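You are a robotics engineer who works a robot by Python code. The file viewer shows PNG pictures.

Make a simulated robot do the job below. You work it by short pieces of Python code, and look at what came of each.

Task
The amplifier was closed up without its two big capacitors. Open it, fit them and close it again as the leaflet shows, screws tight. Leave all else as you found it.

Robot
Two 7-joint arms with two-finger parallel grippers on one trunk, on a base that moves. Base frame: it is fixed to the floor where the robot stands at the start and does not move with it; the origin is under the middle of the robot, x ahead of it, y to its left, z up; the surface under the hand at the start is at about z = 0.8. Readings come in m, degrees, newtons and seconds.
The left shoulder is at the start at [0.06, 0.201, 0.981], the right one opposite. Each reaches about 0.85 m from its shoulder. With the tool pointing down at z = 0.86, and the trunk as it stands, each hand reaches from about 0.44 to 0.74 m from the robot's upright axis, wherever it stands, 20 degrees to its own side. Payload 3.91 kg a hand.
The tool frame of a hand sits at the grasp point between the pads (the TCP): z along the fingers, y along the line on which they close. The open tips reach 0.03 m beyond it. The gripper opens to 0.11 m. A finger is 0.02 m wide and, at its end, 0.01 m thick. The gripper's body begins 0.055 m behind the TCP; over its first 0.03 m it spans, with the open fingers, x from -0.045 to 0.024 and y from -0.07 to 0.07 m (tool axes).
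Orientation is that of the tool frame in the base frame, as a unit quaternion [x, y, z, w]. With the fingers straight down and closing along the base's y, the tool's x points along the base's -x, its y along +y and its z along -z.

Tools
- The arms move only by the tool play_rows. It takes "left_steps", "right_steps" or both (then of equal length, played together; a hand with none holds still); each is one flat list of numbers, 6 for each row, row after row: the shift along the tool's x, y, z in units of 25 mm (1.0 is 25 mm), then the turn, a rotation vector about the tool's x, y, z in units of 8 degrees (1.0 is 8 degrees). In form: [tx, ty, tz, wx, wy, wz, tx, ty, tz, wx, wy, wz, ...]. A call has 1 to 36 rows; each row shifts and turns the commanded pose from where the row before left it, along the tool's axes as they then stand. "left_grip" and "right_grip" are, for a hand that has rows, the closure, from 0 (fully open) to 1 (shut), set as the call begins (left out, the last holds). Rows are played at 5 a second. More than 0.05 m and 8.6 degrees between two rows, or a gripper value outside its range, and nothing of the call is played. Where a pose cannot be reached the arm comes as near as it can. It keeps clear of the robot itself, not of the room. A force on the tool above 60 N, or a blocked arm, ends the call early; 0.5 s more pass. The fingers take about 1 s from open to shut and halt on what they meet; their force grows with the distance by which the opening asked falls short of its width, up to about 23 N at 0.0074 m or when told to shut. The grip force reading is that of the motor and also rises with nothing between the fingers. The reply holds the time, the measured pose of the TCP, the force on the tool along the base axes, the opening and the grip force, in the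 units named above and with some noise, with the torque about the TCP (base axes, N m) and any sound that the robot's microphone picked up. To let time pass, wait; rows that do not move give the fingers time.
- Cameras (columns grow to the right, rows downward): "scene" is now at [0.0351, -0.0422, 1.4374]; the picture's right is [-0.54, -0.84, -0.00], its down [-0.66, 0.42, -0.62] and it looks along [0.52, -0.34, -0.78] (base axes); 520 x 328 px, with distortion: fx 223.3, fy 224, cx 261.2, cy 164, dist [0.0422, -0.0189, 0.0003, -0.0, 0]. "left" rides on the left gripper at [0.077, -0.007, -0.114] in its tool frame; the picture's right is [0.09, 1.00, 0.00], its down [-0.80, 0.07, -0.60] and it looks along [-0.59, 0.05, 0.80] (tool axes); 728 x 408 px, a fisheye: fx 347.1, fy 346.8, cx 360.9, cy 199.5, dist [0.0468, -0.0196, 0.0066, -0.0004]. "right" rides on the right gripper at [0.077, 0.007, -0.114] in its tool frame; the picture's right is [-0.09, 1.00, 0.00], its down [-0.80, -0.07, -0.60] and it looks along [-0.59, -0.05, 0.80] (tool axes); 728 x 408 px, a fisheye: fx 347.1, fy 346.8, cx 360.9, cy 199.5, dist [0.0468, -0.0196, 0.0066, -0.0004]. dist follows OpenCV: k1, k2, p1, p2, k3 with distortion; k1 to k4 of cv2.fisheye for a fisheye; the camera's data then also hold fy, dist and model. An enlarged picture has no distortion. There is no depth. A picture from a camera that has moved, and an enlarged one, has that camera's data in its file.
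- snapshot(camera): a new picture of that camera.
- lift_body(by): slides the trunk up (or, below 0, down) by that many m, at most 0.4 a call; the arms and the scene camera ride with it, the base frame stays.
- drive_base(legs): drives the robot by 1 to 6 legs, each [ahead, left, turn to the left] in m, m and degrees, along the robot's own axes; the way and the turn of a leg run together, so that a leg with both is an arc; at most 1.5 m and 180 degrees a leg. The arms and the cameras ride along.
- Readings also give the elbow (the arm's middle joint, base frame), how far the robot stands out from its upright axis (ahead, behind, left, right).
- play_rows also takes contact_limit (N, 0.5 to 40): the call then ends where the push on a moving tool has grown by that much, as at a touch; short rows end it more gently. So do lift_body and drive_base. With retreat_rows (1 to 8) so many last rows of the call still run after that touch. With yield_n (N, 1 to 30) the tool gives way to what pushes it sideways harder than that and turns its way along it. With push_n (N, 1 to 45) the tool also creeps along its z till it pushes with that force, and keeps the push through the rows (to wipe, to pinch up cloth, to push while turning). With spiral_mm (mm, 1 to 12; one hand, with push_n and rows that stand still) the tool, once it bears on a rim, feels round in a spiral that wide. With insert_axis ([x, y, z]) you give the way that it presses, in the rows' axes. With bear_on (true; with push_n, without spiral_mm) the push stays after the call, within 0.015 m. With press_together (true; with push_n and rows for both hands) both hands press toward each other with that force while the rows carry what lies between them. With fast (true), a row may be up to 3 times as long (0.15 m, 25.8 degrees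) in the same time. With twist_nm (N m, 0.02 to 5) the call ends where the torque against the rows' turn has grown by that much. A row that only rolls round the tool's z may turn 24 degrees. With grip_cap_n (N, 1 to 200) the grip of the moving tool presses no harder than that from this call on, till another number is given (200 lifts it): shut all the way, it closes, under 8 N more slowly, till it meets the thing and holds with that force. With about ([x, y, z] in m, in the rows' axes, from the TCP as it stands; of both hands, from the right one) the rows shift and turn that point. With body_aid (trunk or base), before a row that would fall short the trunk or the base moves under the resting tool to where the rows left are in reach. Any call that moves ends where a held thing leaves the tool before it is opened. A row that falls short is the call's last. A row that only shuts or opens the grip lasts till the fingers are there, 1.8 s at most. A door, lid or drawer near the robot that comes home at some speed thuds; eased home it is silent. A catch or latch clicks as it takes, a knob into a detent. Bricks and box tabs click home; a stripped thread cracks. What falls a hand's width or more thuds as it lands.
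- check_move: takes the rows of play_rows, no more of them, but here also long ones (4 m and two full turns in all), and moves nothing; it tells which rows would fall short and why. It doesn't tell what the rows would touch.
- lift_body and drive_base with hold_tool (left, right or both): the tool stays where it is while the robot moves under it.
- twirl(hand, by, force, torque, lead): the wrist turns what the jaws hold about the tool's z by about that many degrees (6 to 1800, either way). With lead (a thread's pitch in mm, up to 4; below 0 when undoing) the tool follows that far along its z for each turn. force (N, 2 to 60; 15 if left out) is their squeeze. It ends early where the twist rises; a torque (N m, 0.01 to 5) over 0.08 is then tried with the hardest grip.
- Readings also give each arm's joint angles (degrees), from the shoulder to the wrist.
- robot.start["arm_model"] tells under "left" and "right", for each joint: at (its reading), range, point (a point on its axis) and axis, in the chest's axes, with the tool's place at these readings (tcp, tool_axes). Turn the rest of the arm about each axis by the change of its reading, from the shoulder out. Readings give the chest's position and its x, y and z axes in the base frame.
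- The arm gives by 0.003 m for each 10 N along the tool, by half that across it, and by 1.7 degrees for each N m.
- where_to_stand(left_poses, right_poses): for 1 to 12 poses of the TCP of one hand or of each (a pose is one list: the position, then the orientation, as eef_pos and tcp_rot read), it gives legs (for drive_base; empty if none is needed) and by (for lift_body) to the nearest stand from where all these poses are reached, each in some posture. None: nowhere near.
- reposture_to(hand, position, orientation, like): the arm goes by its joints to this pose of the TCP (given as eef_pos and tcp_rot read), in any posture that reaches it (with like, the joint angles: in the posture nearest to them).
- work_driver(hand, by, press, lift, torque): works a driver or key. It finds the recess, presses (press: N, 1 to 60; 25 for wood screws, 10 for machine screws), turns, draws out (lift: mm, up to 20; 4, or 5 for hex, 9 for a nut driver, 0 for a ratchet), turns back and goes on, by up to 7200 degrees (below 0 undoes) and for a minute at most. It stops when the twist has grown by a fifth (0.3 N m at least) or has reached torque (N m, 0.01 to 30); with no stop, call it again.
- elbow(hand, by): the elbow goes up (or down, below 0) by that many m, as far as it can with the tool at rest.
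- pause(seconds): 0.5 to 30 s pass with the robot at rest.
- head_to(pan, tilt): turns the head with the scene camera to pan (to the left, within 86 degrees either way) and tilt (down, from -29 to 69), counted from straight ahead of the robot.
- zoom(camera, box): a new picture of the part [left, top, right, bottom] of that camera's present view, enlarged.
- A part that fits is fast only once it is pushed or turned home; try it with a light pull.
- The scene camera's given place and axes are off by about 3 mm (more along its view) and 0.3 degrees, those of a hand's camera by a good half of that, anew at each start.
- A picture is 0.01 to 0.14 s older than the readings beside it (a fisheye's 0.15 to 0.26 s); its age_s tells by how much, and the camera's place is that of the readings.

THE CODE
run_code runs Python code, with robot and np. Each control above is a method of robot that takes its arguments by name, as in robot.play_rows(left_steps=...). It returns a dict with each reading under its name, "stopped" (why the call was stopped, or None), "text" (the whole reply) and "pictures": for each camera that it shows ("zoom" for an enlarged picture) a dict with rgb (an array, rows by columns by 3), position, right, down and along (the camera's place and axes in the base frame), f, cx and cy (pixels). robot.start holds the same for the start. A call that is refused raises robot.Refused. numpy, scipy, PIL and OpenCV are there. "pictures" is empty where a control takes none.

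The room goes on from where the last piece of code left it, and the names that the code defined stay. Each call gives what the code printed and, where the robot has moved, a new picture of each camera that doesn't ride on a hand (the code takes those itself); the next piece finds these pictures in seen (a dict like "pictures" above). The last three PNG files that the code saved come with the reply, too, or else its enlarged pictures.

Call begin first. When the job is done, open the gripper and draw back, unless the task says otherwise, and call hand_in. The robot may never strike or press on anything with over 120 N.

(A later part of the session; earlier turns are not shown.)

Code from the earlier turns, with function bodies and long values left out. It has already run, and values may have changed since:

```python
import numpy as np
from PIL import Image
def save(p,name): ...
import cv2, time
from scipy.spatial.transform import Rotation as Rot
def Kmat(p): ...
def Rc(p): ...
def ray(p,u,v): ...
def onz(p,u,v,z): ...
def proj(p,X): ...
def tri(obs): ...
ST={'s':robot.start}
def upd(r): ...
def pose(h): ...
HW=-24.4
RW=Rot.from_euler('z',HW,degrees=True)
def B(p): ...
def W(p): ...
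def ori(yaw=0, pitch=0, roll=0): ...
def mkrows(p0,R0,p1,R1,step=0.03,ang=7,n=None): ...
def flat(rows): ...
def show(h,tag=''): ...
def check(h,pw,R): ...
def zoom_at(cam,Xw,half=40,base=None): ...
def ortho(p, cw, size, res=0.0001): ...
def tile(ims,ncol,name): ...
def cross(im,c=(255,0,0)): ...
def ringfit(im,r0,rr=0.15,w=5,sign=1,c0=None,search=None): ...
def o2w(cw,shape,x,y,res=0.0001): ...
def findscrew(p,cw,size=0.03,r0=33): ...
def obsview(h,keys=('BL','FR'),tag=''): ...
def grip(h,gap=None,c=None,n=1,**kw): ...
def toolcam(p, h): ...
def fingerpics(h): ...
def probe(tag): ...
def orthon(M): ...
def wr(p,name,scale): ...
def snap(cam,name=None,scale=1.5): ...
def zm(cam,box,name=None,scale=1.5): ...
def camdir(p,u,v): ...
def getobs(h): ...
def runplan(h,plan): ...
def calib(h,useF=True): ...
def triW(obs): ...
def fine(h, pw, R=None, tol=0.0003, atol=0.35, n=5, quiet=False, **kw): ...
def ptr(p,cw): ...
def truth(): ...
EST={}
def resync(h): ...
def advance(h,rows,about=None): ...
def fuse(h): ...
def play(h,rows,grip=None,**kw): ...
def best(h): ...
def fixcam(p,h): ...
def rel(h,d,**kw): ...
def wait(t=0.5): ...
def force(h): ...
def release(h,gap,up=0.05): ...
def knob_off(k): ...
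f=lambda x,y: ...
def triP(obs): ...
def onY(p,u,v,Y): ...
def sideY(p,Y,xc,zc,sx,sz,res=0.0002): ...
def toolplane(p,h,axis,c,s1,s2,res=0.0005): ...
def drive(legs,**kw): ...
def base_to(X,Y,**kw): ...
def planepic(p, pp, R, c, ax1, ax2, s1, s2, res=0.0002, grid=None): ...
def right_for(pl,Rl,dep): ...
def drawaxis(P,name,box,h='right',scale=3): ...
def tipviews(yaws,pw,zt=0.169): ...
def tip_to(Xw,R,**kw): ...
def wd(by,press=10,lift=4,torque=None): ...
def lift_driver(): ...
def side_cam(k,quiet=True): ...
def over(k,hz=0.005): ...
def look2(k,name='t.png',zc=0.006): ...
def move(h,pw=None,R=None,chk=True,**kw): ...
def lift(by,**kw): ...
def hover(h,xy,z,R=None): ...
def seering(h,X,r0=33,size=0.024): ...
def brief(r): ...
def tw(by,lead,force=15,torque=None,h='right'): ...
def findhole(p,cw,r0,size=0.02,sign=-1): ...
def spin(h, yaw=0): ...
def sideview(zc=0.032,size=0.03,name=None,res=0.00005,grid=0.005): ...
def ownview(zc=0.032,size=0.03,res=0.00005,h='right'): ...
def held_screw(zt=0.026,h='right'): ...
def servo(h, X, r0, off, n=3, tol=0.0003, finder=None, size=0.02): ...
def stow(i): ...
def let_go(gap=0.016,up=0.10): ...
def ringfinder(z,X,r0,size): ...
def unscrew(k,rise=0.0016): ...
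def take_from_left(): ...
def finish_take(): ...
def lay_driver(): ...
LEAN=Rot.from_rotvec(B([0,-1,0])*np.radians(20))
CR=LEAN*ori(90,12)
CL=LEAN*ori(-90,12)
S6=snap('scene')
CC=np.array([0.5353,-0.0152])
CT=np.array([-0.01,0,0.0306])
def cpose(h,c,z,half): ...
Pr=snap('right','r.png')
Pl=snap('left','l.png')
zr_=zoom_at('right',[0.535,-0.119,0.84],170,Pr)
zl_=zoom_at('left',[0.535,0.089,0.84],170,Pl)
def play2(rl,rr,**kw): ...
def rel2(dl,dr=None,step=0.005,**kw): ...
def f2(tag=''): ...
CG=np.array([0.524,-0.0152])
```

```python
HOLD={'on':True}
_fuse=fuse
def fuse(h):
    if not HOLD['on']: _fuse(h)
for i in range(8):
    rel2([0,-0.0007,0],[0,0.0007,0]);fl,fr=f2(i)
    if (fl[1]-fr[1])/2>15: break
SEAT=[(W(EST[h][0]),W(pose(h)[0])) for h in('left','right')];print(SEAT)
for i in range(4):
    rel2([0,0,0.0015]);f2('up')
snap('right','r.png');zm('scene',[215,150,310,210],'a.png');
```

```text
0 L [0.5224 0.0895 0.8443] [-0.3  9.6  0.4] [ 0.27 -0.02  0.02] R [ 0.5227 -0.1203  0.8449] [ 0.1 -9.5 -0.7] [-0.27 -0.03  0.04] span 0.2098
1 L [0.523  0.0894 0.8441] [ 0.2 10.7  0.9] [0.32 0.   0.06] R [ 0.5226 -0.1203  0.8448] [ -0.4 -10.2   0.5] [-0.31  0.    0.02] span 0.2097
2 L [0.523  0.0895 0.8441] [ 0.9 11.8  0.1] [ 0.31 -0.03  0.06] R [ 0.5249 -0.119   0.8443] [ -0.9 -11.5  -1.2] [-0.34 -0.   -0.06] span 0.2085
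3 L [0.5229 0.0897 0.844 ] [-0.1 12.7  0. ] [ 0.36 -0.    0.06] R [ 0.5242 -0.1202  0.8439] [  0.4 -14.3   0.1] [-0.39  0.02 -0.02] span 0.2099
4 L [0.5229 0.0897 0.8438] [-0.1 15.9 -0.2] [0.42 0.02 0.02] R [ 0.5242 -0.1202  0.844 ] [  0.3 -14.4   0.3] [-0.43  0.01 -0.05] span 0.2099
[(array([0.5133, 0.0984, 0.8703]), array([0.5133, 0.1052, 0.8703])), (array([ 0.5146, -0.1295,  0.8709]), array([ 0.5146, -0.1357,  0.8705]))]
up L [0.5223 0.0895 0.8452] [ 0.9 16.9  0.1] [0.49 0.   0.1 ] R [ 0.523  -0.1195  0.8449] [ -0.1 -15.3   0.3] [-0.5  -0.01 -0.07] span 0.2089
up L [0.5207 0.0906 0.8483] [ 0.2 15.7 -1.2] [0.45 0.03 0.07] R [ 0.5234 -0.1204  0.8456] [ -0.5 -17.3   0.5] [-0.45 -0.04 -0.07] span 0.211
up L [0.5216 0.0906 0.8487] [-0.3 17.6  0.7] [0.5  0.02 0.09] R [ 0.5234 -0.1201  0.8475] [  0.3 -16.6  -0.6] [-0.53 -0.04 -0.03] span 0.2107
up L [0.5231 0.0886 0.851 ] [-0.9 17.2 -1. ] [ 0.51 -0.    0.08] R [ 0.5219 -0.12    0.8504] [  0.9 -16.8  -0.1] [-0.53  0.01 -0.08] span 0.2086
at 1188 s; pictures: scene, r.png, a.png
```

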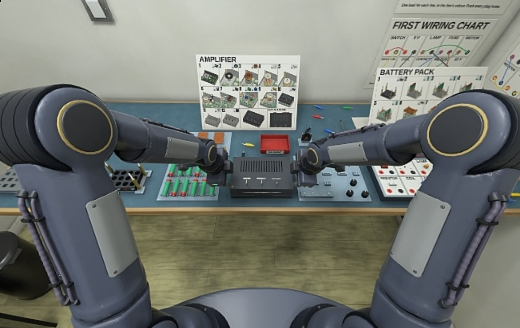

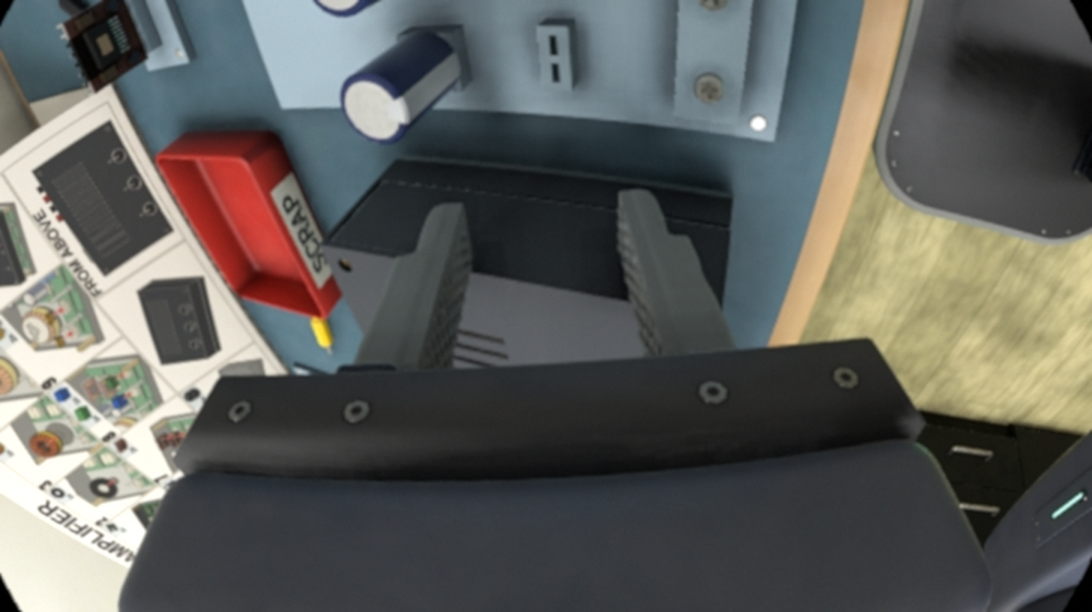

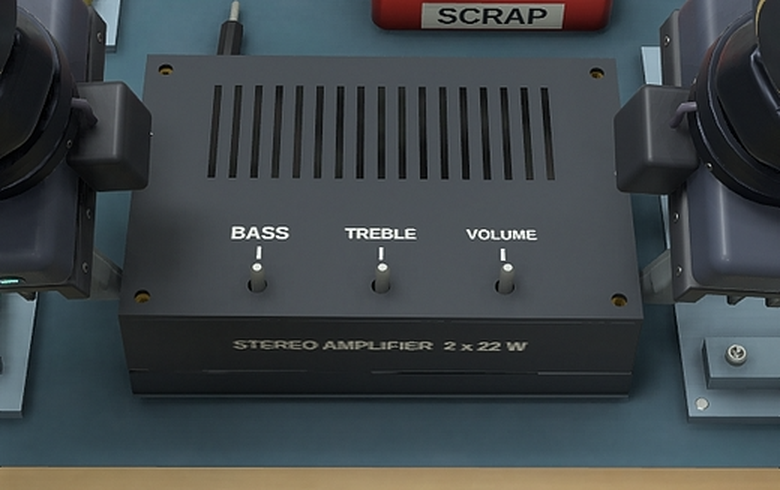

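```python
for i in range(3):
    r=rel2([0,0,-0.002]);print(np.round(W(r['left_force']),1),np.round(W(r['right_force']),1));f2('down')
    Pr=snap('right')
zr_=zoom_at('right',[0.525,-0.12,0.845],90,Pr);wr(zr_,'a.png',1.3)
```

```text
[-1.7 17.2  0.5] [ -0.7 -15.7   0.7]
down L [0.5231 0.089  0.847 ] [ 0.7 17.5  0.1] [ 0.51 -0.01  0.1 ] R [ 0.5241 -0.121   0.8487] [  0.1 -16.3   0.9] [-0.51 -0.02 -0.04] span 0.21
[-0.3 16.1  1.2] [  0.4 -16.8   0.9]
down L [0.5218 0.0893 0.8461] [ 0.5 15.8  1.3] [ 0.45 -0.    0.05] R [ 0.5237 -0.121   0.8458] [ -0.3 -16.8   0. ] [-0.47 -0.   -0.04] span 0.2103
[-0.3 16.9  0.8] [  1.1 -17.4   0.5]
down L [0.5232 0.0889 0.8442] [ 0.1 16.7  1.1] [ 0.45 -0.    0.07] R [ 0.5236 -0.1206  0.8431] [  0.2 -16.6   0.3] [-0.46 -0.   -0.05] span 0.2096
at 1191 s; pictures: scene, a.png
```

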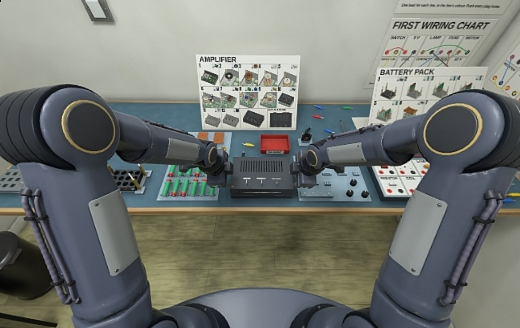

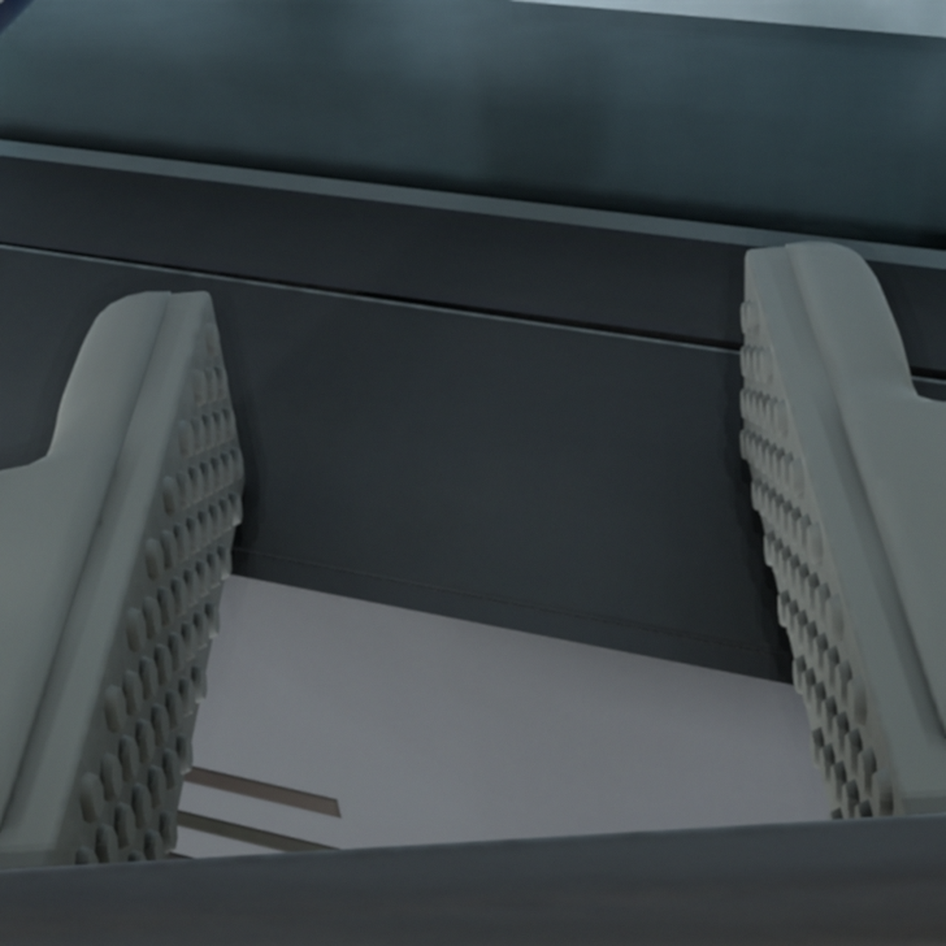

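```python
rel2([0,0.008,0],[0,-0.008,0],step=0.002);rel2([0,0.006,0],[0,-0.006,0],step=0.003);HOLD['on']=False;f2()
rel2([0,0,0.10],step=0.02)
GAPC=0.07
CR=LEAN*ori(0,0,25);CL=LEAN*ori(0,0,-25)
CTS={'right':np.array([0,-GAPC/2,0.0306]),'left':np.array([0,GAPC/2,0.0306])}
def cpose(h,c,z,half,yaw=0):
    Q=Rot.from_euler('z',yaw,degrees=True);R=Q*(CR if h=='right' else CL);s=-1 if h=='right' else 1
    return np.array([c[0],c[1],z])+Q.apply([0,s*half,0])-W(R.apply(CTS[h])),R
def cpt(h): return W(pose(h)[0]+pose(h)[1].apply(CTS[h]))
def f2(tag=''):
    wait();s=ST['s'];cl=cpt('left');cr=cpt('right')
    print(tag,'L',cl,np.round(W(s['left_force']),1),'R',cr,np.round(W(s['right_force']),1),'span',round(cl[1]-cr[1],4),'gaps',s['left_finger_gap'],s['right_finger_gap']);return W(s['left_force']),W(s['right_force'])
for h in('right','left'): move(h,*cpose(h,CG,0.94,0.14),grip=1-GAPC/0.11)
for h in('right','left'): move(h,*cpose(h,CG,0.90,0.112),quiet=True);move(h,*cpose(h,CG,0.88,0.112),quiet=True)
for h in('right','left'): r=move(h,*cpose(h,CG,0.8455,0.112),step=0.005,contact_limit=3);assert not r['stopped']
f2();snap('right','r.png');snap('left','l.png');zm('scene',[205,140,320,215],'a.png');
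```

```text
L [0.5219 0.0955 0.8446] [-0.5  0.8 -0.7] [ 0.   -0.03 -0.01] R [ 0.525  -0.1275  0.8459] [ 0.5  0.9 -0.2] [ 0.01  0.03 -0.03] span 0.223
 right W [ 0.5094 -0.1363  0.9807] ypr [ 0.  19.6 25.1] F [ 0.2 -0.1  0.3] T [-0.03 -0.03 -0.03] gap 0.0704 gf 0.0 t 1198.1
 left W [0.5083 0.1054 0.9797] ypr [  0.1  19.9 -25.1] F [-0.2  0.1  0.7] T [0.   0.01 0.  ] gap 0.07 gf 0.0 t 1201.4
 right W [ 0.5075 -0.1086  0.8864] ypr [-0.3 20.2 25.1] F [-0.  -0.1 -0.7] T [ 0.    0.   -0.01] gap 0.0704 gf 0.1 t 1206.4
 left W [0.5098 0.078  0.8861] ypr [ -0.   19.9 -25. ] F [-0.3 -0.3 -0.3] T [-0.02 -0.03  0.04] gap 0.07 gf 0.0 t 1208.2
 L [0.5241 0.0967 0.8462] [ 0.5  0.4 -0.1] R [ 0.5222 -0.1272  0.8451] [ 0.1  0.4 -0.6] span 0.2239 gaps 0.07 0.0704
at 1209 s; pictures: scene, r.png, l.png, a.png
```

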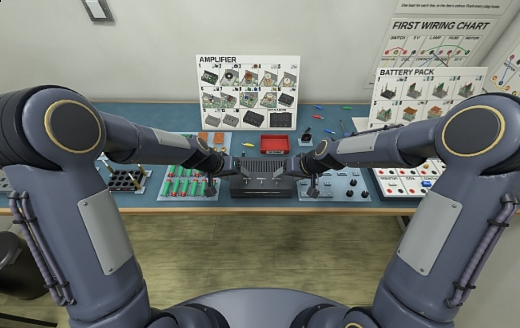

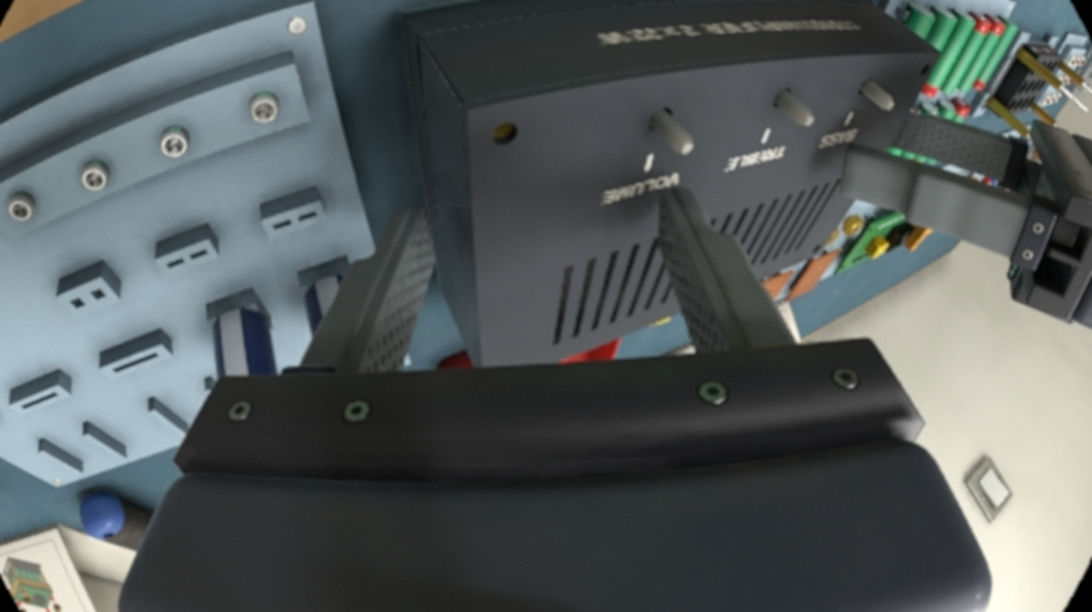

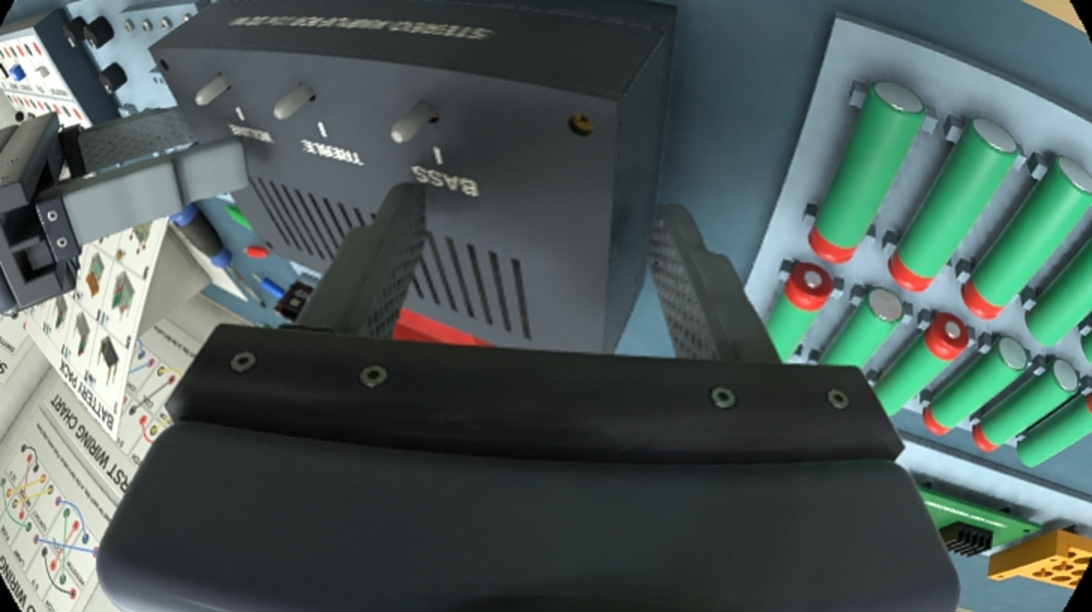

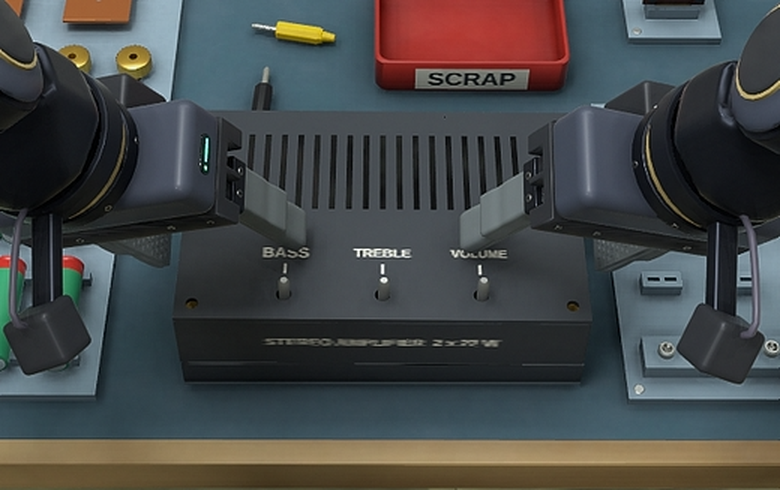

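```python
HOLD['on']=True
rel2([0,-0.006,0],[0,0.006,0],step=0.002);f2()
def squeeze(F):
    for i in range(16):
        rel2([0,-0.001,0],[0,0.001,0]);fl,fr=f2(i)
        if (fl[1]-fr[1])/2>F: break
squeeze(13)
SEAT=[(W(EST[h][0]),W(pose(h)[0])) for h in('left','right')];print(SEAT)
for i in range(3):
    r=rel2([0,0,0.002]);f2('up')
snap('right','r.png');zm('scene',[215,150,310,215],'a.png');
```

```text
L [0.5241 0.0909 0.8445] [-0.1 -0.3  0.2] R [ 0.5231 -0.122   0.8449] [0.5 0.6 1.3] span 0.2128 gaps 0.07 0.0704
0 L [0.523  0.0893 0.8468] [-0.6  0.7  1. ] R [ 0.5251 -0.1199  0.8451] [-0.4  0.1  1. ] span 0.2091 gaps 0.07 0.0704
1 L [0.5242 0.0882 0.8455] [0.2 2.2 0.1] R [ 0.5247 -0.1188  0.8445] [ 0.7 -1.2  0.2] span 0.2069 gaps 0.0705 0.0705
2 L [0.5241 0.0882 0.8455] [0.1 1.7 0.7] R [ 0.5246 -0.1185  0.8447] [-0.8 -3.2 -0.3] span 0.2067 gaps 0.0704 0.0711
3 L [0.5242 0.0882 0.8458] [-0.5  5.   0.5] R [ 0.5241 -0.1189  0.8443] [-0.4 -2.9  1.2] span 0.2071 gaps 0.0711 0.0714
4 L [0.5229 0.0892 0.8463] [-0.6  5.9  2.2] R [ 0.5241 -0.1189  0.8443] [-0.8 -6.7  0.4] span 0.2081 gaps 0.0713 0.0716
5 L [0.5231 0.0889 0.8463] [-1.3  8.5 -0.1] R [ 0.5242 -0.1186  0.8444] [-0.6 -8.9 -0.3] span 0.2076 gaps 0.0718 0.0721
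6 L [0.5241 0.0894 0.8471] [0.  9.7 0.5] R [ 0.5235 -0.1191  0.8441] [ -1.8 -10.6   1.7] span 0.2084 gaps 0.0723 0.0722
7 L [0.524  0.0895 0.847 ] [-0.7 10.9  0.6] R [ 0.5235 -0.1187  0.8443] [  0.2 -11.1  -0.3] span 0.2082 gaps 0.0723 0.0728
8 L [0.5241 0.0892 0.847 ] [-0.5 12.1  0.8] R [ 0.5236 -0.1191  0.8461] [  0.2 -11.1  -0.3] span 0.2083 gaps 0.0723 0.0729
9 L [0.524  0.0881 0.8474] [-1.6 13.9  0.9] R [ 0.5237 -0.1189  0.8461] [ -1.  -13.3   0.6] span 0.2071 gaps 0.0727 0.0729
[(array([0.5095, 0.062 , 0.8856]), array([0.5098, 0.0683, 0.887 ])), (array([ 0.509 , -0.0925,  0.8857]), array([ 0.5093, -0.0993,  0.8857]))]
up L [0.5224 0.0873 0.8474] [ 0.4 13.6 -1.5] R [ 0.5243 -0.1184  0.8473] [  0.7 -13.7  -1.3] span 0.2057 gaps 0.073 0.0735
up L [0.5232 0.0879 0.8501] [-1.4 13.2 -1.4] R [ 0.5238 -0.1187  0.8492] [ -0.  -13.3  -2.7] span 0.2066 gaps 0.0729 0.0735
up L [0.5243 0.0883 0.8514] [ 0.  13.5 -0.9] R [ 0.5242 -0.1179  0.8496] [ -0.7 -12.8  -1.6] span 0.2062 gaps 0.0729 0.0735
at 1223 s; pictures: scene, r.png, a.png
```

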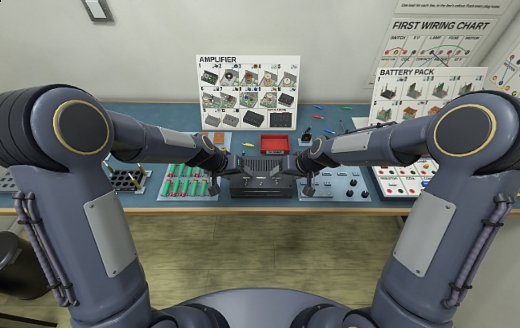

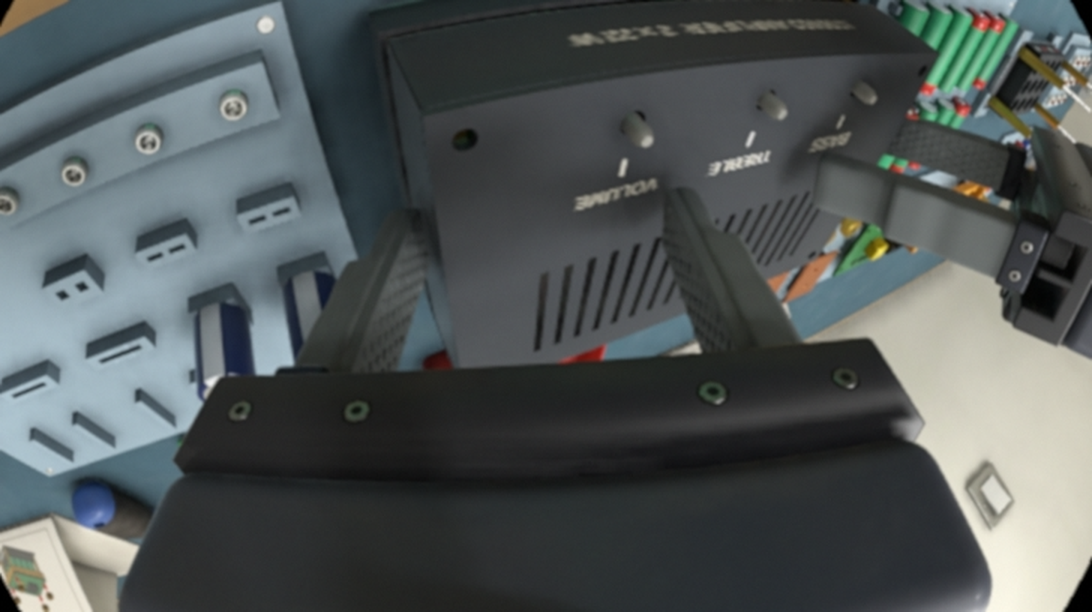

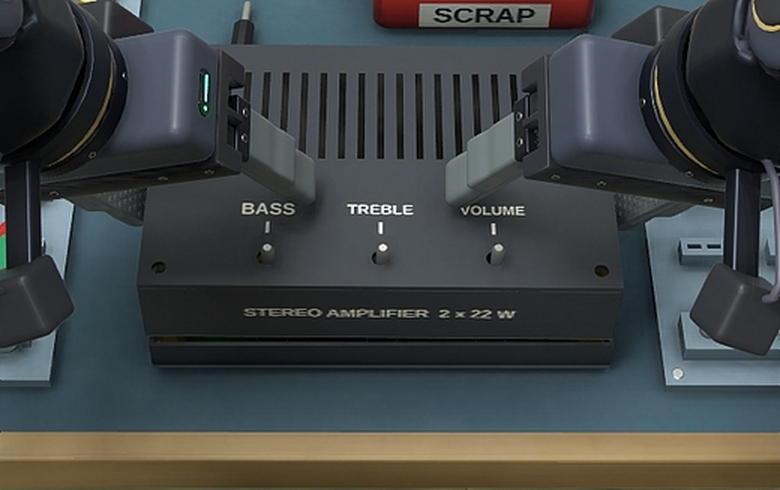

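```python
A0=zm('right',[250,0,480,200]);wait(10);A1=zm('right',[250,0,480,200])
def shift(a,b,box):
    x0,y0,x1,y1=box;ga=a['rgb'][y0:y1,x0:x1].mean(2);gb=b['rgb'][y0:y1,x0:x1].mean(2);return np.round(cv2.phaseCorrelate(ga,gb,cv2.createHanningWindow(ga.shape[::-1],cv2.CV_64F))[0],2)
print(A0['rgb'].shape,shift(A0,A1,(300,300,600,500)))
for i in range(3):
    r=rel2([0,0,0.006],step=0.002,contact_limit=6);f2('up');assert not r['stopped']
for i in range(4):
    r=rel2([0,0,0.018],step=0.003,contact_limit=6);f2('up');assert not r['stopped']
A2=zm('right',[250,0,480,200]);print(shift(A0,A2,(300,300,600,500)));tile([A0['rgb'],A2['rgb']],2,'t.png')
zm('scene',[205,130,320,215],'a.png');
```

```text
(728, 728, 3) [-0.03  0.1 ]
up L [0.5225 0.0883 0.8565] [-1.1 13.6 -2.2] R [ 0.5233 -0.1185  0.8561] [ -0.9 -13.1  -2.4] span 0.2068 gaps 0.0729 0.0735
up L [0.5237 0.0879 0.8632] [ 0.4 13.5 -2.4] R [ 0.5238 -0.1177  0.8628] [  0.1 -13.   -1.5] span 0.2056 gaps 0.0729 0.0735
up L [0.5247 0.0873 0.8689] [-0.9 13.8 -1.6] R [ 0.5229 -0.1191  0.8699] [ -0.2 -13.6  -2. ] span 0.2064 gaps 0.073 0.0733
up L [0.5219 0.0885 0.8883] [ 0.  14.3 -1.5] R [ 0.5232 -0.1191  0.8855] [ -0.4 -13.7  -1.2] span 0.2076 gaps 0.0729 0.0733
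up L [0.5234 0.0881 0.9054] [ 0.4 13.6 -0.9] R [ 0.523  -0.1179  0.9039] [  0.  -13.4  -2.2] span 0.206 gaps 0.0729 0.0733
up L [0.5227 0.0873 0.9243] [ 0.2 13.1 -1.9] R [ 0.5239 -0.1182  0.922 ] [ -0.5 -13.3  -2.2] span 0.2055 gaps 0.0729 0.0733
up L [0.5225 0.088  0.9425] [ 0.5 13.4 -2.6] R [ 0.5213 -0.1178  0.9411] [  0.3 -13.3  -1.3] span 0.2058 gaps 0.0729 0.0733
[0.19 1.05]
at 1246 s; pictures: scene, t.png, a.png
```

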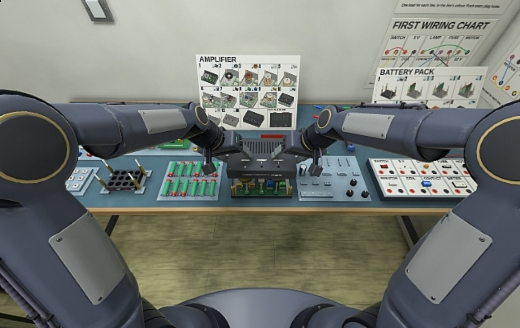

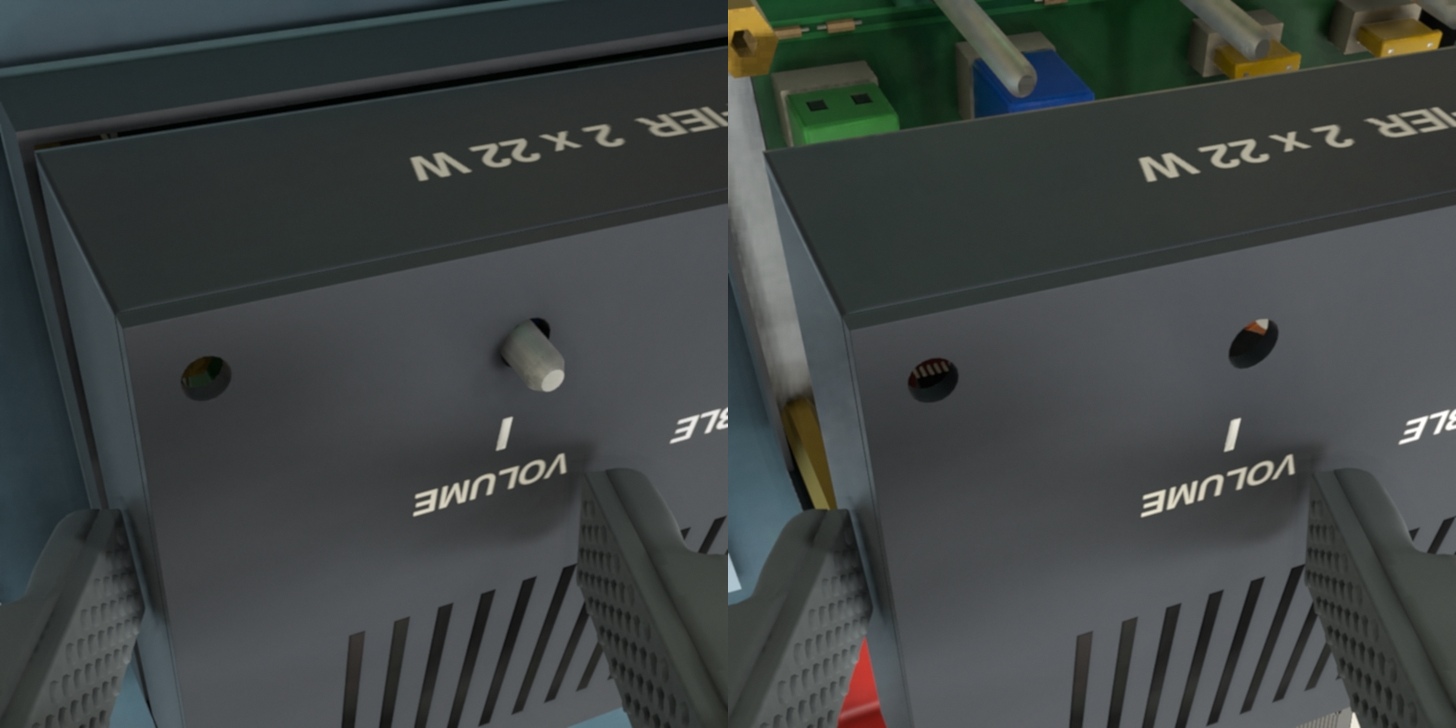

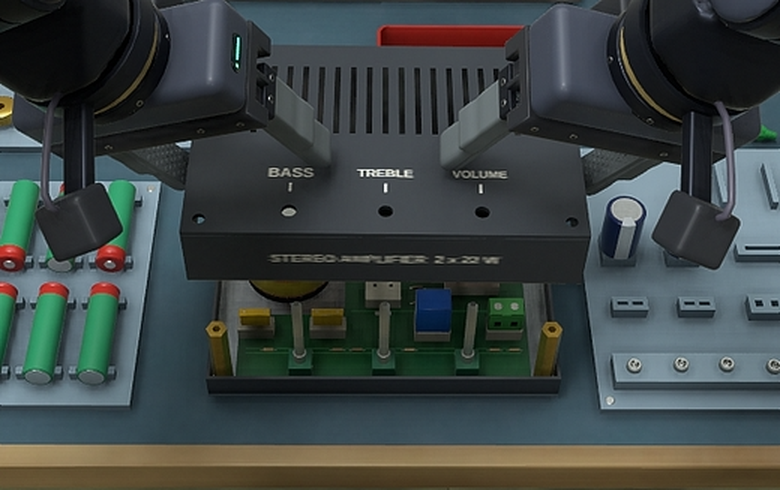

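```python
def drive(legs,**kw):
    x0,y0,h0=ST['s']['robot x, y, heading'];pre={h:pose(h) for h in('left','right')}
    r=upd(robot.drive_base(legs=legs,**kw))
    if r['stopped']: print('STOPPED',r['stopped'])
    x,y,hd=r['robot x, y, heading']
    if HOLD['on']:
        Q=Rot.from_euler('z',hd-h0,degrees=True)
        for h in('left','right'):
            p,R,v=EST[h];EST[h]=[Q.apply(p-[x0,y0,0])+[x,y,0],Q*R,v]
    else: resync('left');resync('right')
    print('base W',W([x,y,0])[:2],'hd',round(hd-HW,2),'out',r['stands out']);return r
rel2([0,-0.001,0],[0,0.001,0]);rel2([0,0,0.035],step=0.004);f2()
base_to(0.02,0.05);f2();A2=zm('right',[250,0,480,200]);print(shift(A0,A2,(300,300,600,500)))
base_to(0.10,0.50);f2();A2=zm('right',[250,0,480,200]);print(shift(A0,A2,(300,300,600,500)))
base_to(0.18,0.54);f2();A2=zm('right',[250,0,480,200]);print(shift(A0,A2,(300,300,600,500)))
snap('right','r.png');
```

```text
L [0.5223 0.0879 0.977 ] [-0.1 14.  -1.1] R [ 0.5228 -0.1184  0.9759] [  0.2 -14.3  -1.3] span 0.2063 gaps 0.0731 0.0735
base W [0.0201 0.046 ] hd 0.0 out [0.53, 0.287, 0.301, 0.328]
 L [0.5381 0.1476 0.9769] [ 1.1 13.8 -1.9] R [ 0.5371 -0.0593  0.9759] [  0.3 -15.1  -2.2] span 0.207 gaps 0.0731 0.0735
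[-0.52  0.65]
base W [0.1023 0.5155] hd 0.1 out [0.53, 0.287, 0.301, 0.328]
 L [0.6181 0.6138 0.9775] [ 0.1 14.4 -1.2] R [0.6187 0.4079 0.9773] [  0.  -14.4  -2.5] span 0.2059 gaps 0.0731 0.0735
[-0.89  0.33]
base W [0.1771 0.5397] hd -0.1 out [0.53, 0.287, 0.3, 0.329]
 L [0.6971 0.638  0.9763] [ 0.  14.9 -0.9] R [0.697  0.4317 0.9772] [  0.2 -14.1  -1.6] span 0.2063 gaps 0.0731 0.0735
[-0.88  0.31]
at 1273 s; pictures: scene, r.png
```

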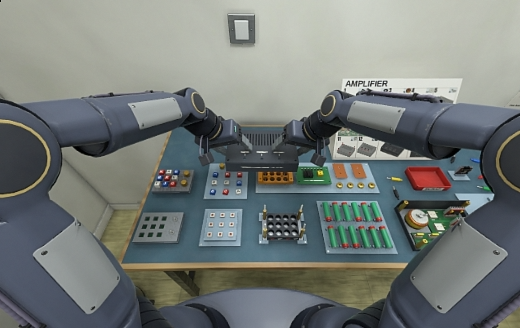

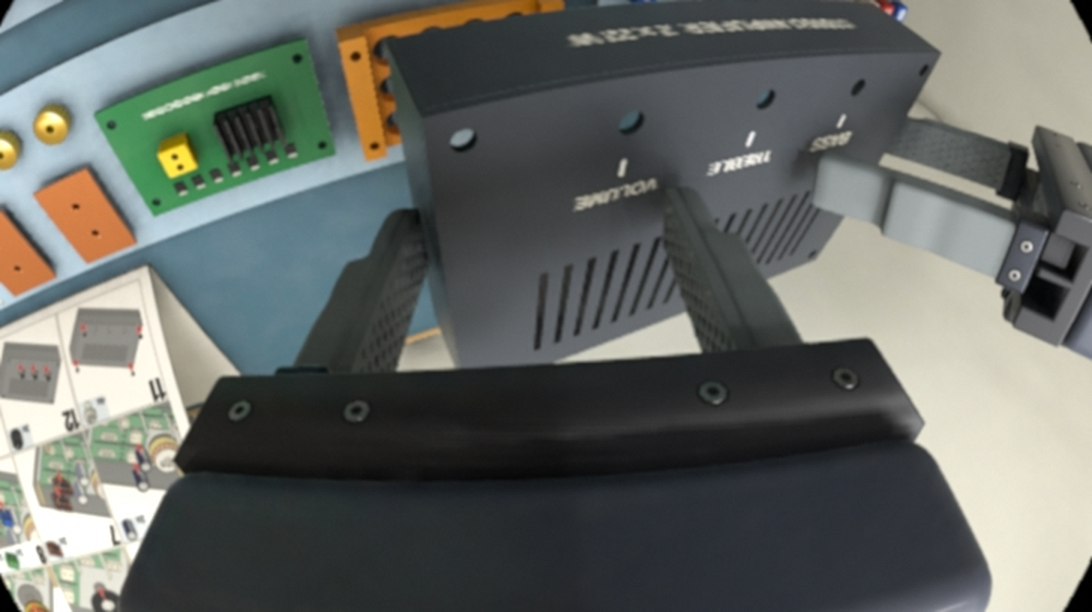

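```python
for h in('left','right'): check(h,W(EST[h][0])+[0.188,0,-0.15],EST[h][1])
for i in range(4):
    r=rel2([0.047,0,-0.012],step=0.005);fl,fr=f2();assert not r['stopped'] and fl[1]>9
A2=zm('right',[250,0,480,200]);print(shift(A0,A2,(300,300,600,500)))
zm('scene',[190,90,340,185],'a.png');snap('right','r.png');print(ST['s']['left_joint angles'],ST['s']['right_joint angles'])
```

```text
every row is in reach
every row is in reach
 L [0.744  0.6386 0.9653] [ 0.8 13.7 -0.8] R [0.7443 0.4331 0.9638] [ -1.6 -14.   -2.6] span 0.2056 gaps 0.0731 0.0734
 L [0.7914 0.6397 0.9522] [ 0.5 12.5 -1.3] R [0.7891 0.4323 0.9527] [ -0.4 -13.2  -1.8] span 0.2075 gaps 0.0726 0.0733
 L [0.8373 0.6388 0.94  ] [-0.2 13.  -1.3] R [0.8391 0.4331 0.9391] [ -0.7 -13.7  -1.8] span 0.2057 gaps 0.0729 0.0731
 L [0.8867 0.6386 0.9273] [ 0.1 13.3 -2.3] R [0.8844 0.4332 0.9293] [ -0.3 -12.3  -0.5] span 0.2054 gaps 0.0728 0.0733
[-0.18 -0.9 ]
[-15.7, 55.1, -17.8, 53.5, 20.4, 55.1, -8.9] [-11.4, 53.6, -8.6, 54.2, 11.3, 53.8, -4.9]
at 1285 s; pictures: scene, a.png, r.png
```

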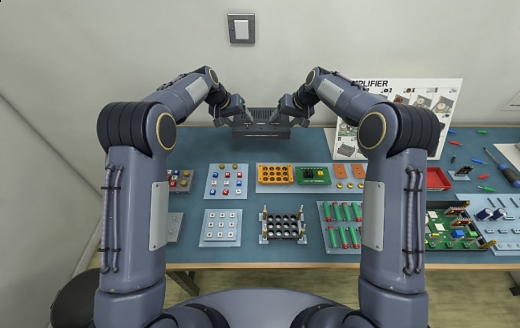

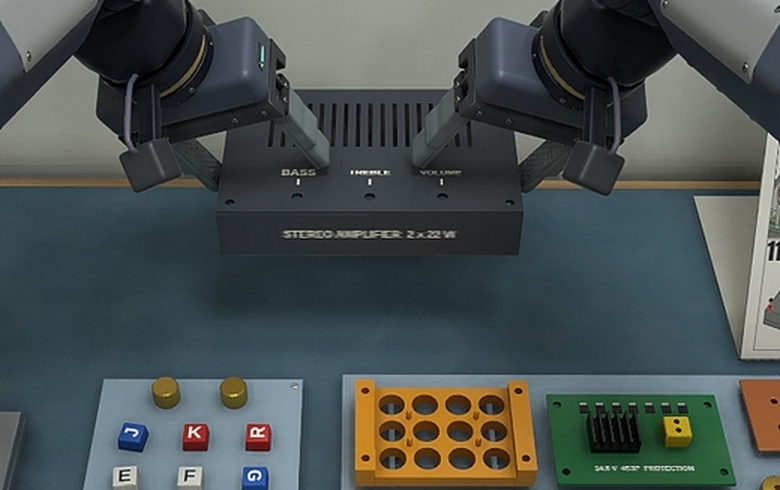

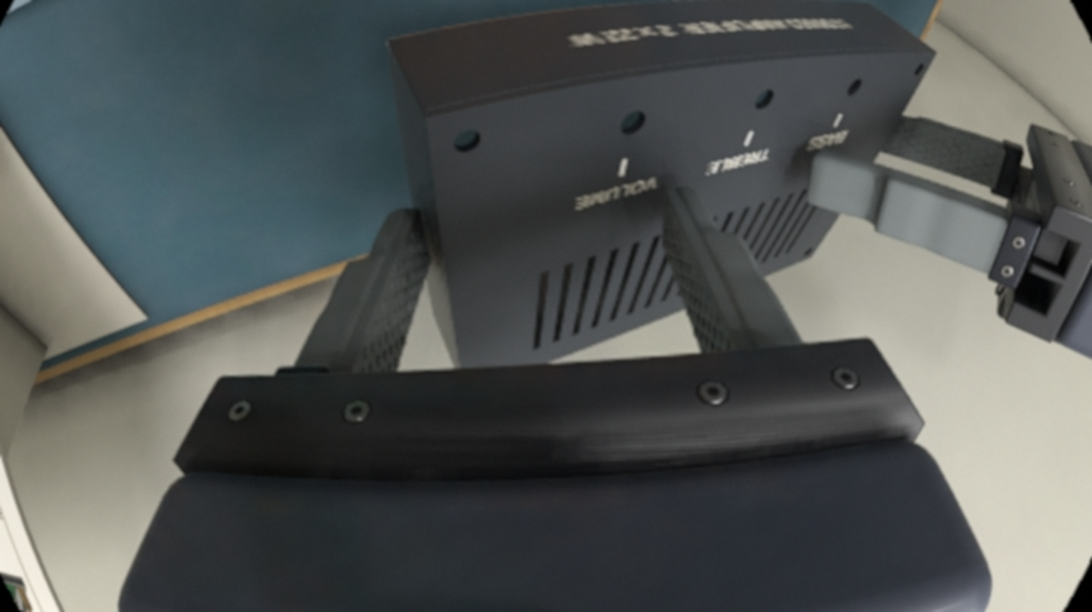

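```python
for i in range(2):
    r=rel2([0,0,-0.046],step=0.005);fl,fr=f2()
for i in range(14):
    r=rel2([0,0,-0.002]);fl,fr=f2(i)
    if fl[2]+fr[2]>1.0: break
zm('scene',[190,100,340,195],'a.png');snap('right','r.png');
```

```text
L [0.8852 0.6402 0.8811] [ 0.3 13.2 -2. ] R [0.8845 0.435  0.8827] [  0.9 -13.1  -2.2] span 0.2052 gaps 0.0729 0.0731
 L [0.8838 0.6396 0.8347] [ 0.9 12.1 -1.5] R [0.8837 0.4328 0.836 ] [ -0.  -11.8  -2.6] span 0.2068 gaps 0.0727 0.073
0 L [0.8832 0.6407 0.8332] [-0.4 11.8 -1.6] R [0.8836 0.4356 0.8334] [ -0.3 -11.4  -1.3] span 0.2051 gaps 0.0726 0.073
1 L [0.883  0.6392 0.8312] [ 1.1 12.1 -1.7] R [0.8836 0.4331 0.8336] [ -0.5 -12.5  -1.4] span 0.2061 gaps 0.0726 0.073
2 L [0.8837 0.6392 0.8294] [-0.1 11.7 -1.6] R [0.8844 0.4329 0.8306] [ -0.8 -12.2  -2. ] span 0.2063 gaps 0.0726 0.073
3 L [0.8832 0.6398 0.8273] [ 0.7 12.6 -1.7] R [0.8843 0.4332 0.8296] [  0.1 -11.5  -1.2] span 0.2065 gaps 0.0727 0.0731
4 L [0.8848 0.6398 0.8243] [ 0.9 12.6 -1.3] R [0.8841 0.4329 0.8265] [ -0.3 -12.2  -1.2] span 0.2069 gaps 0.0727 0.0731
5 L [0.884  0.641  0.8241] [ 0.1 12.1 -0.9] R [0.8836 0.4336 0.8228] [ -0.2 -12.5  -1.8] span 0.2075 gaps 0.0727 0.073
6 L [0.8849 0.6402 0.8218] [ 0.4 11.8 -0.5] R [0.8843 0.4344 0.8215] [  0.2 -12.2  -0.9] span 0.2058 gaps 0.0725 0.0731
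7 L [0.8848 0.6403 0.8218] [ 0.3 11.8  2.1] R [0.8839 0.434  0.8216] [ -0.3 -12.7   1.7] span 0.2063 gaps 0.0725 0.0729
at 1299 s; pictures: scene, a.png, r.png
```

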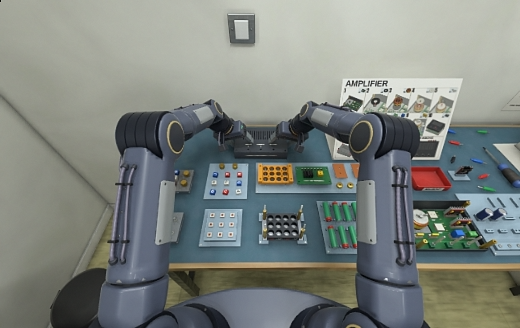

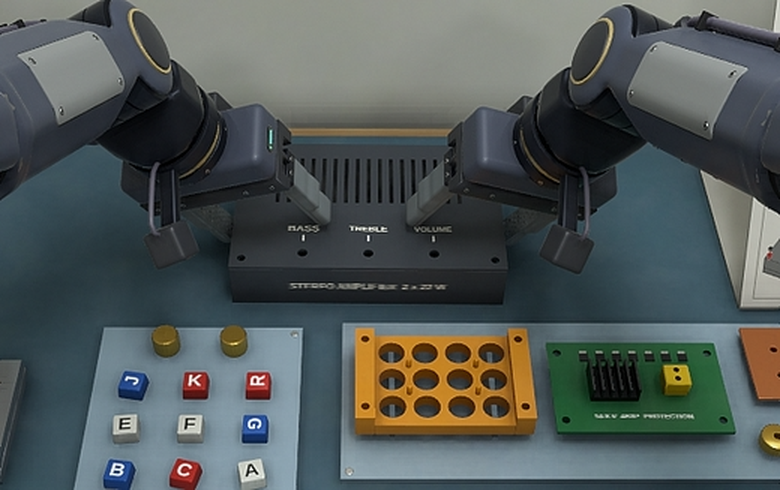

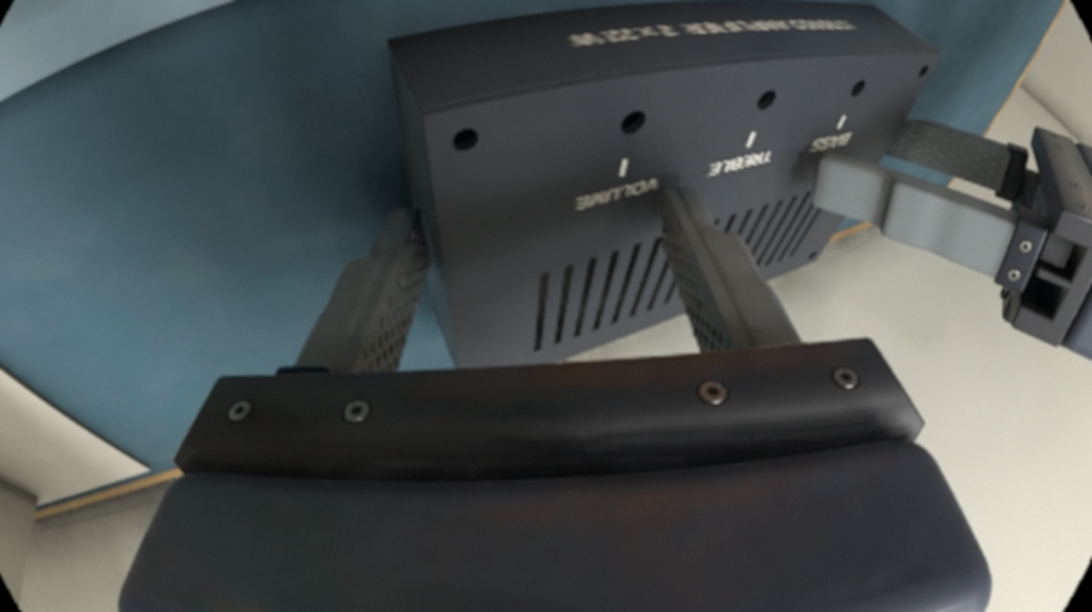

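```python
rel2([0,0,0.0008]);PARK=(cpt('left')+cpt('right'))/2;print(PARK)
rel2([0,0.009,0],[0,-0.009,0],step=0.0015);f2();rel2([0,0.007,0],[0,-0.007,0],step=0.003);HOLD['on']=False;f2()
rel2([0,0,0.06],step=0.01);rel2([-0.18,0.03,0.08],[-0.18,-0.03,0.08],step=0.025)
zm('scene',[190,100,340,195],'b.png')
base_to(0.10,0.45);base_to(0.0,-0.03)
move('left',[0.45,0.33,1.05],ori(0))
move('right',[0.56,-0.015,1.0],ori(0,-14),grip=0);wait()
I1=snap('right','r.png');I1z=zoom_at('right',[0.535,-0.015,0.83],150,I1)
Image.fromarray(ortho(I1z,[0.535,-0.015,0.825],(0.16,0.23),0.00017)).save('t.png')
```

```text
[0.8844 0.5371 0.8217]
 L [0.883  0.6418 0.8211] [ 0.7  1.  -0.4] R [0.8838 0.4324 0.8215] [ 0.1 -1.2 -0.1] span 0.2095 gaps 0.0704 0.0706
 L [0.8834 0.6485 0.8232] [0.1 0.5 0. ] R [0.8819 0.4239 0.8219] [-0.3  0.2 -0.3] span 0.2246 gaps 0.0702 0.0705
(resync left [1.2 3.7 0.9] )
(resync right [1.3 3.9 0.4] )
(resync left [-1.2  0.7 -3. ] )
base W [0.106  0.4469] hd 0.1 out [0.537, 0.287, 0.322, 0.348]
base W [-0.0017 -0.0361] hd 0.5 out [0.538, 0.287, 0.323, 0.347]
 left W [0.4495 0.3293 1.0484] ypr [-0.1  0.  -0.1] F [ 0.1 -0.7  0.2] T [ 0.04 -0.   -0.01] gap 0.0702 gf 0.2 t 1313.8
 right W [ 0.5589 -0.0149  0.9999] ypr [  0.2 -14.1  -0.2] F [-0.5  0.3  0.2] T [ 0.01  0.02 -0.01] gap 0.1102 gf 0.0 t 1316.1
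at 1317 s; pictures: scene, b.png, r.png, t.png
```

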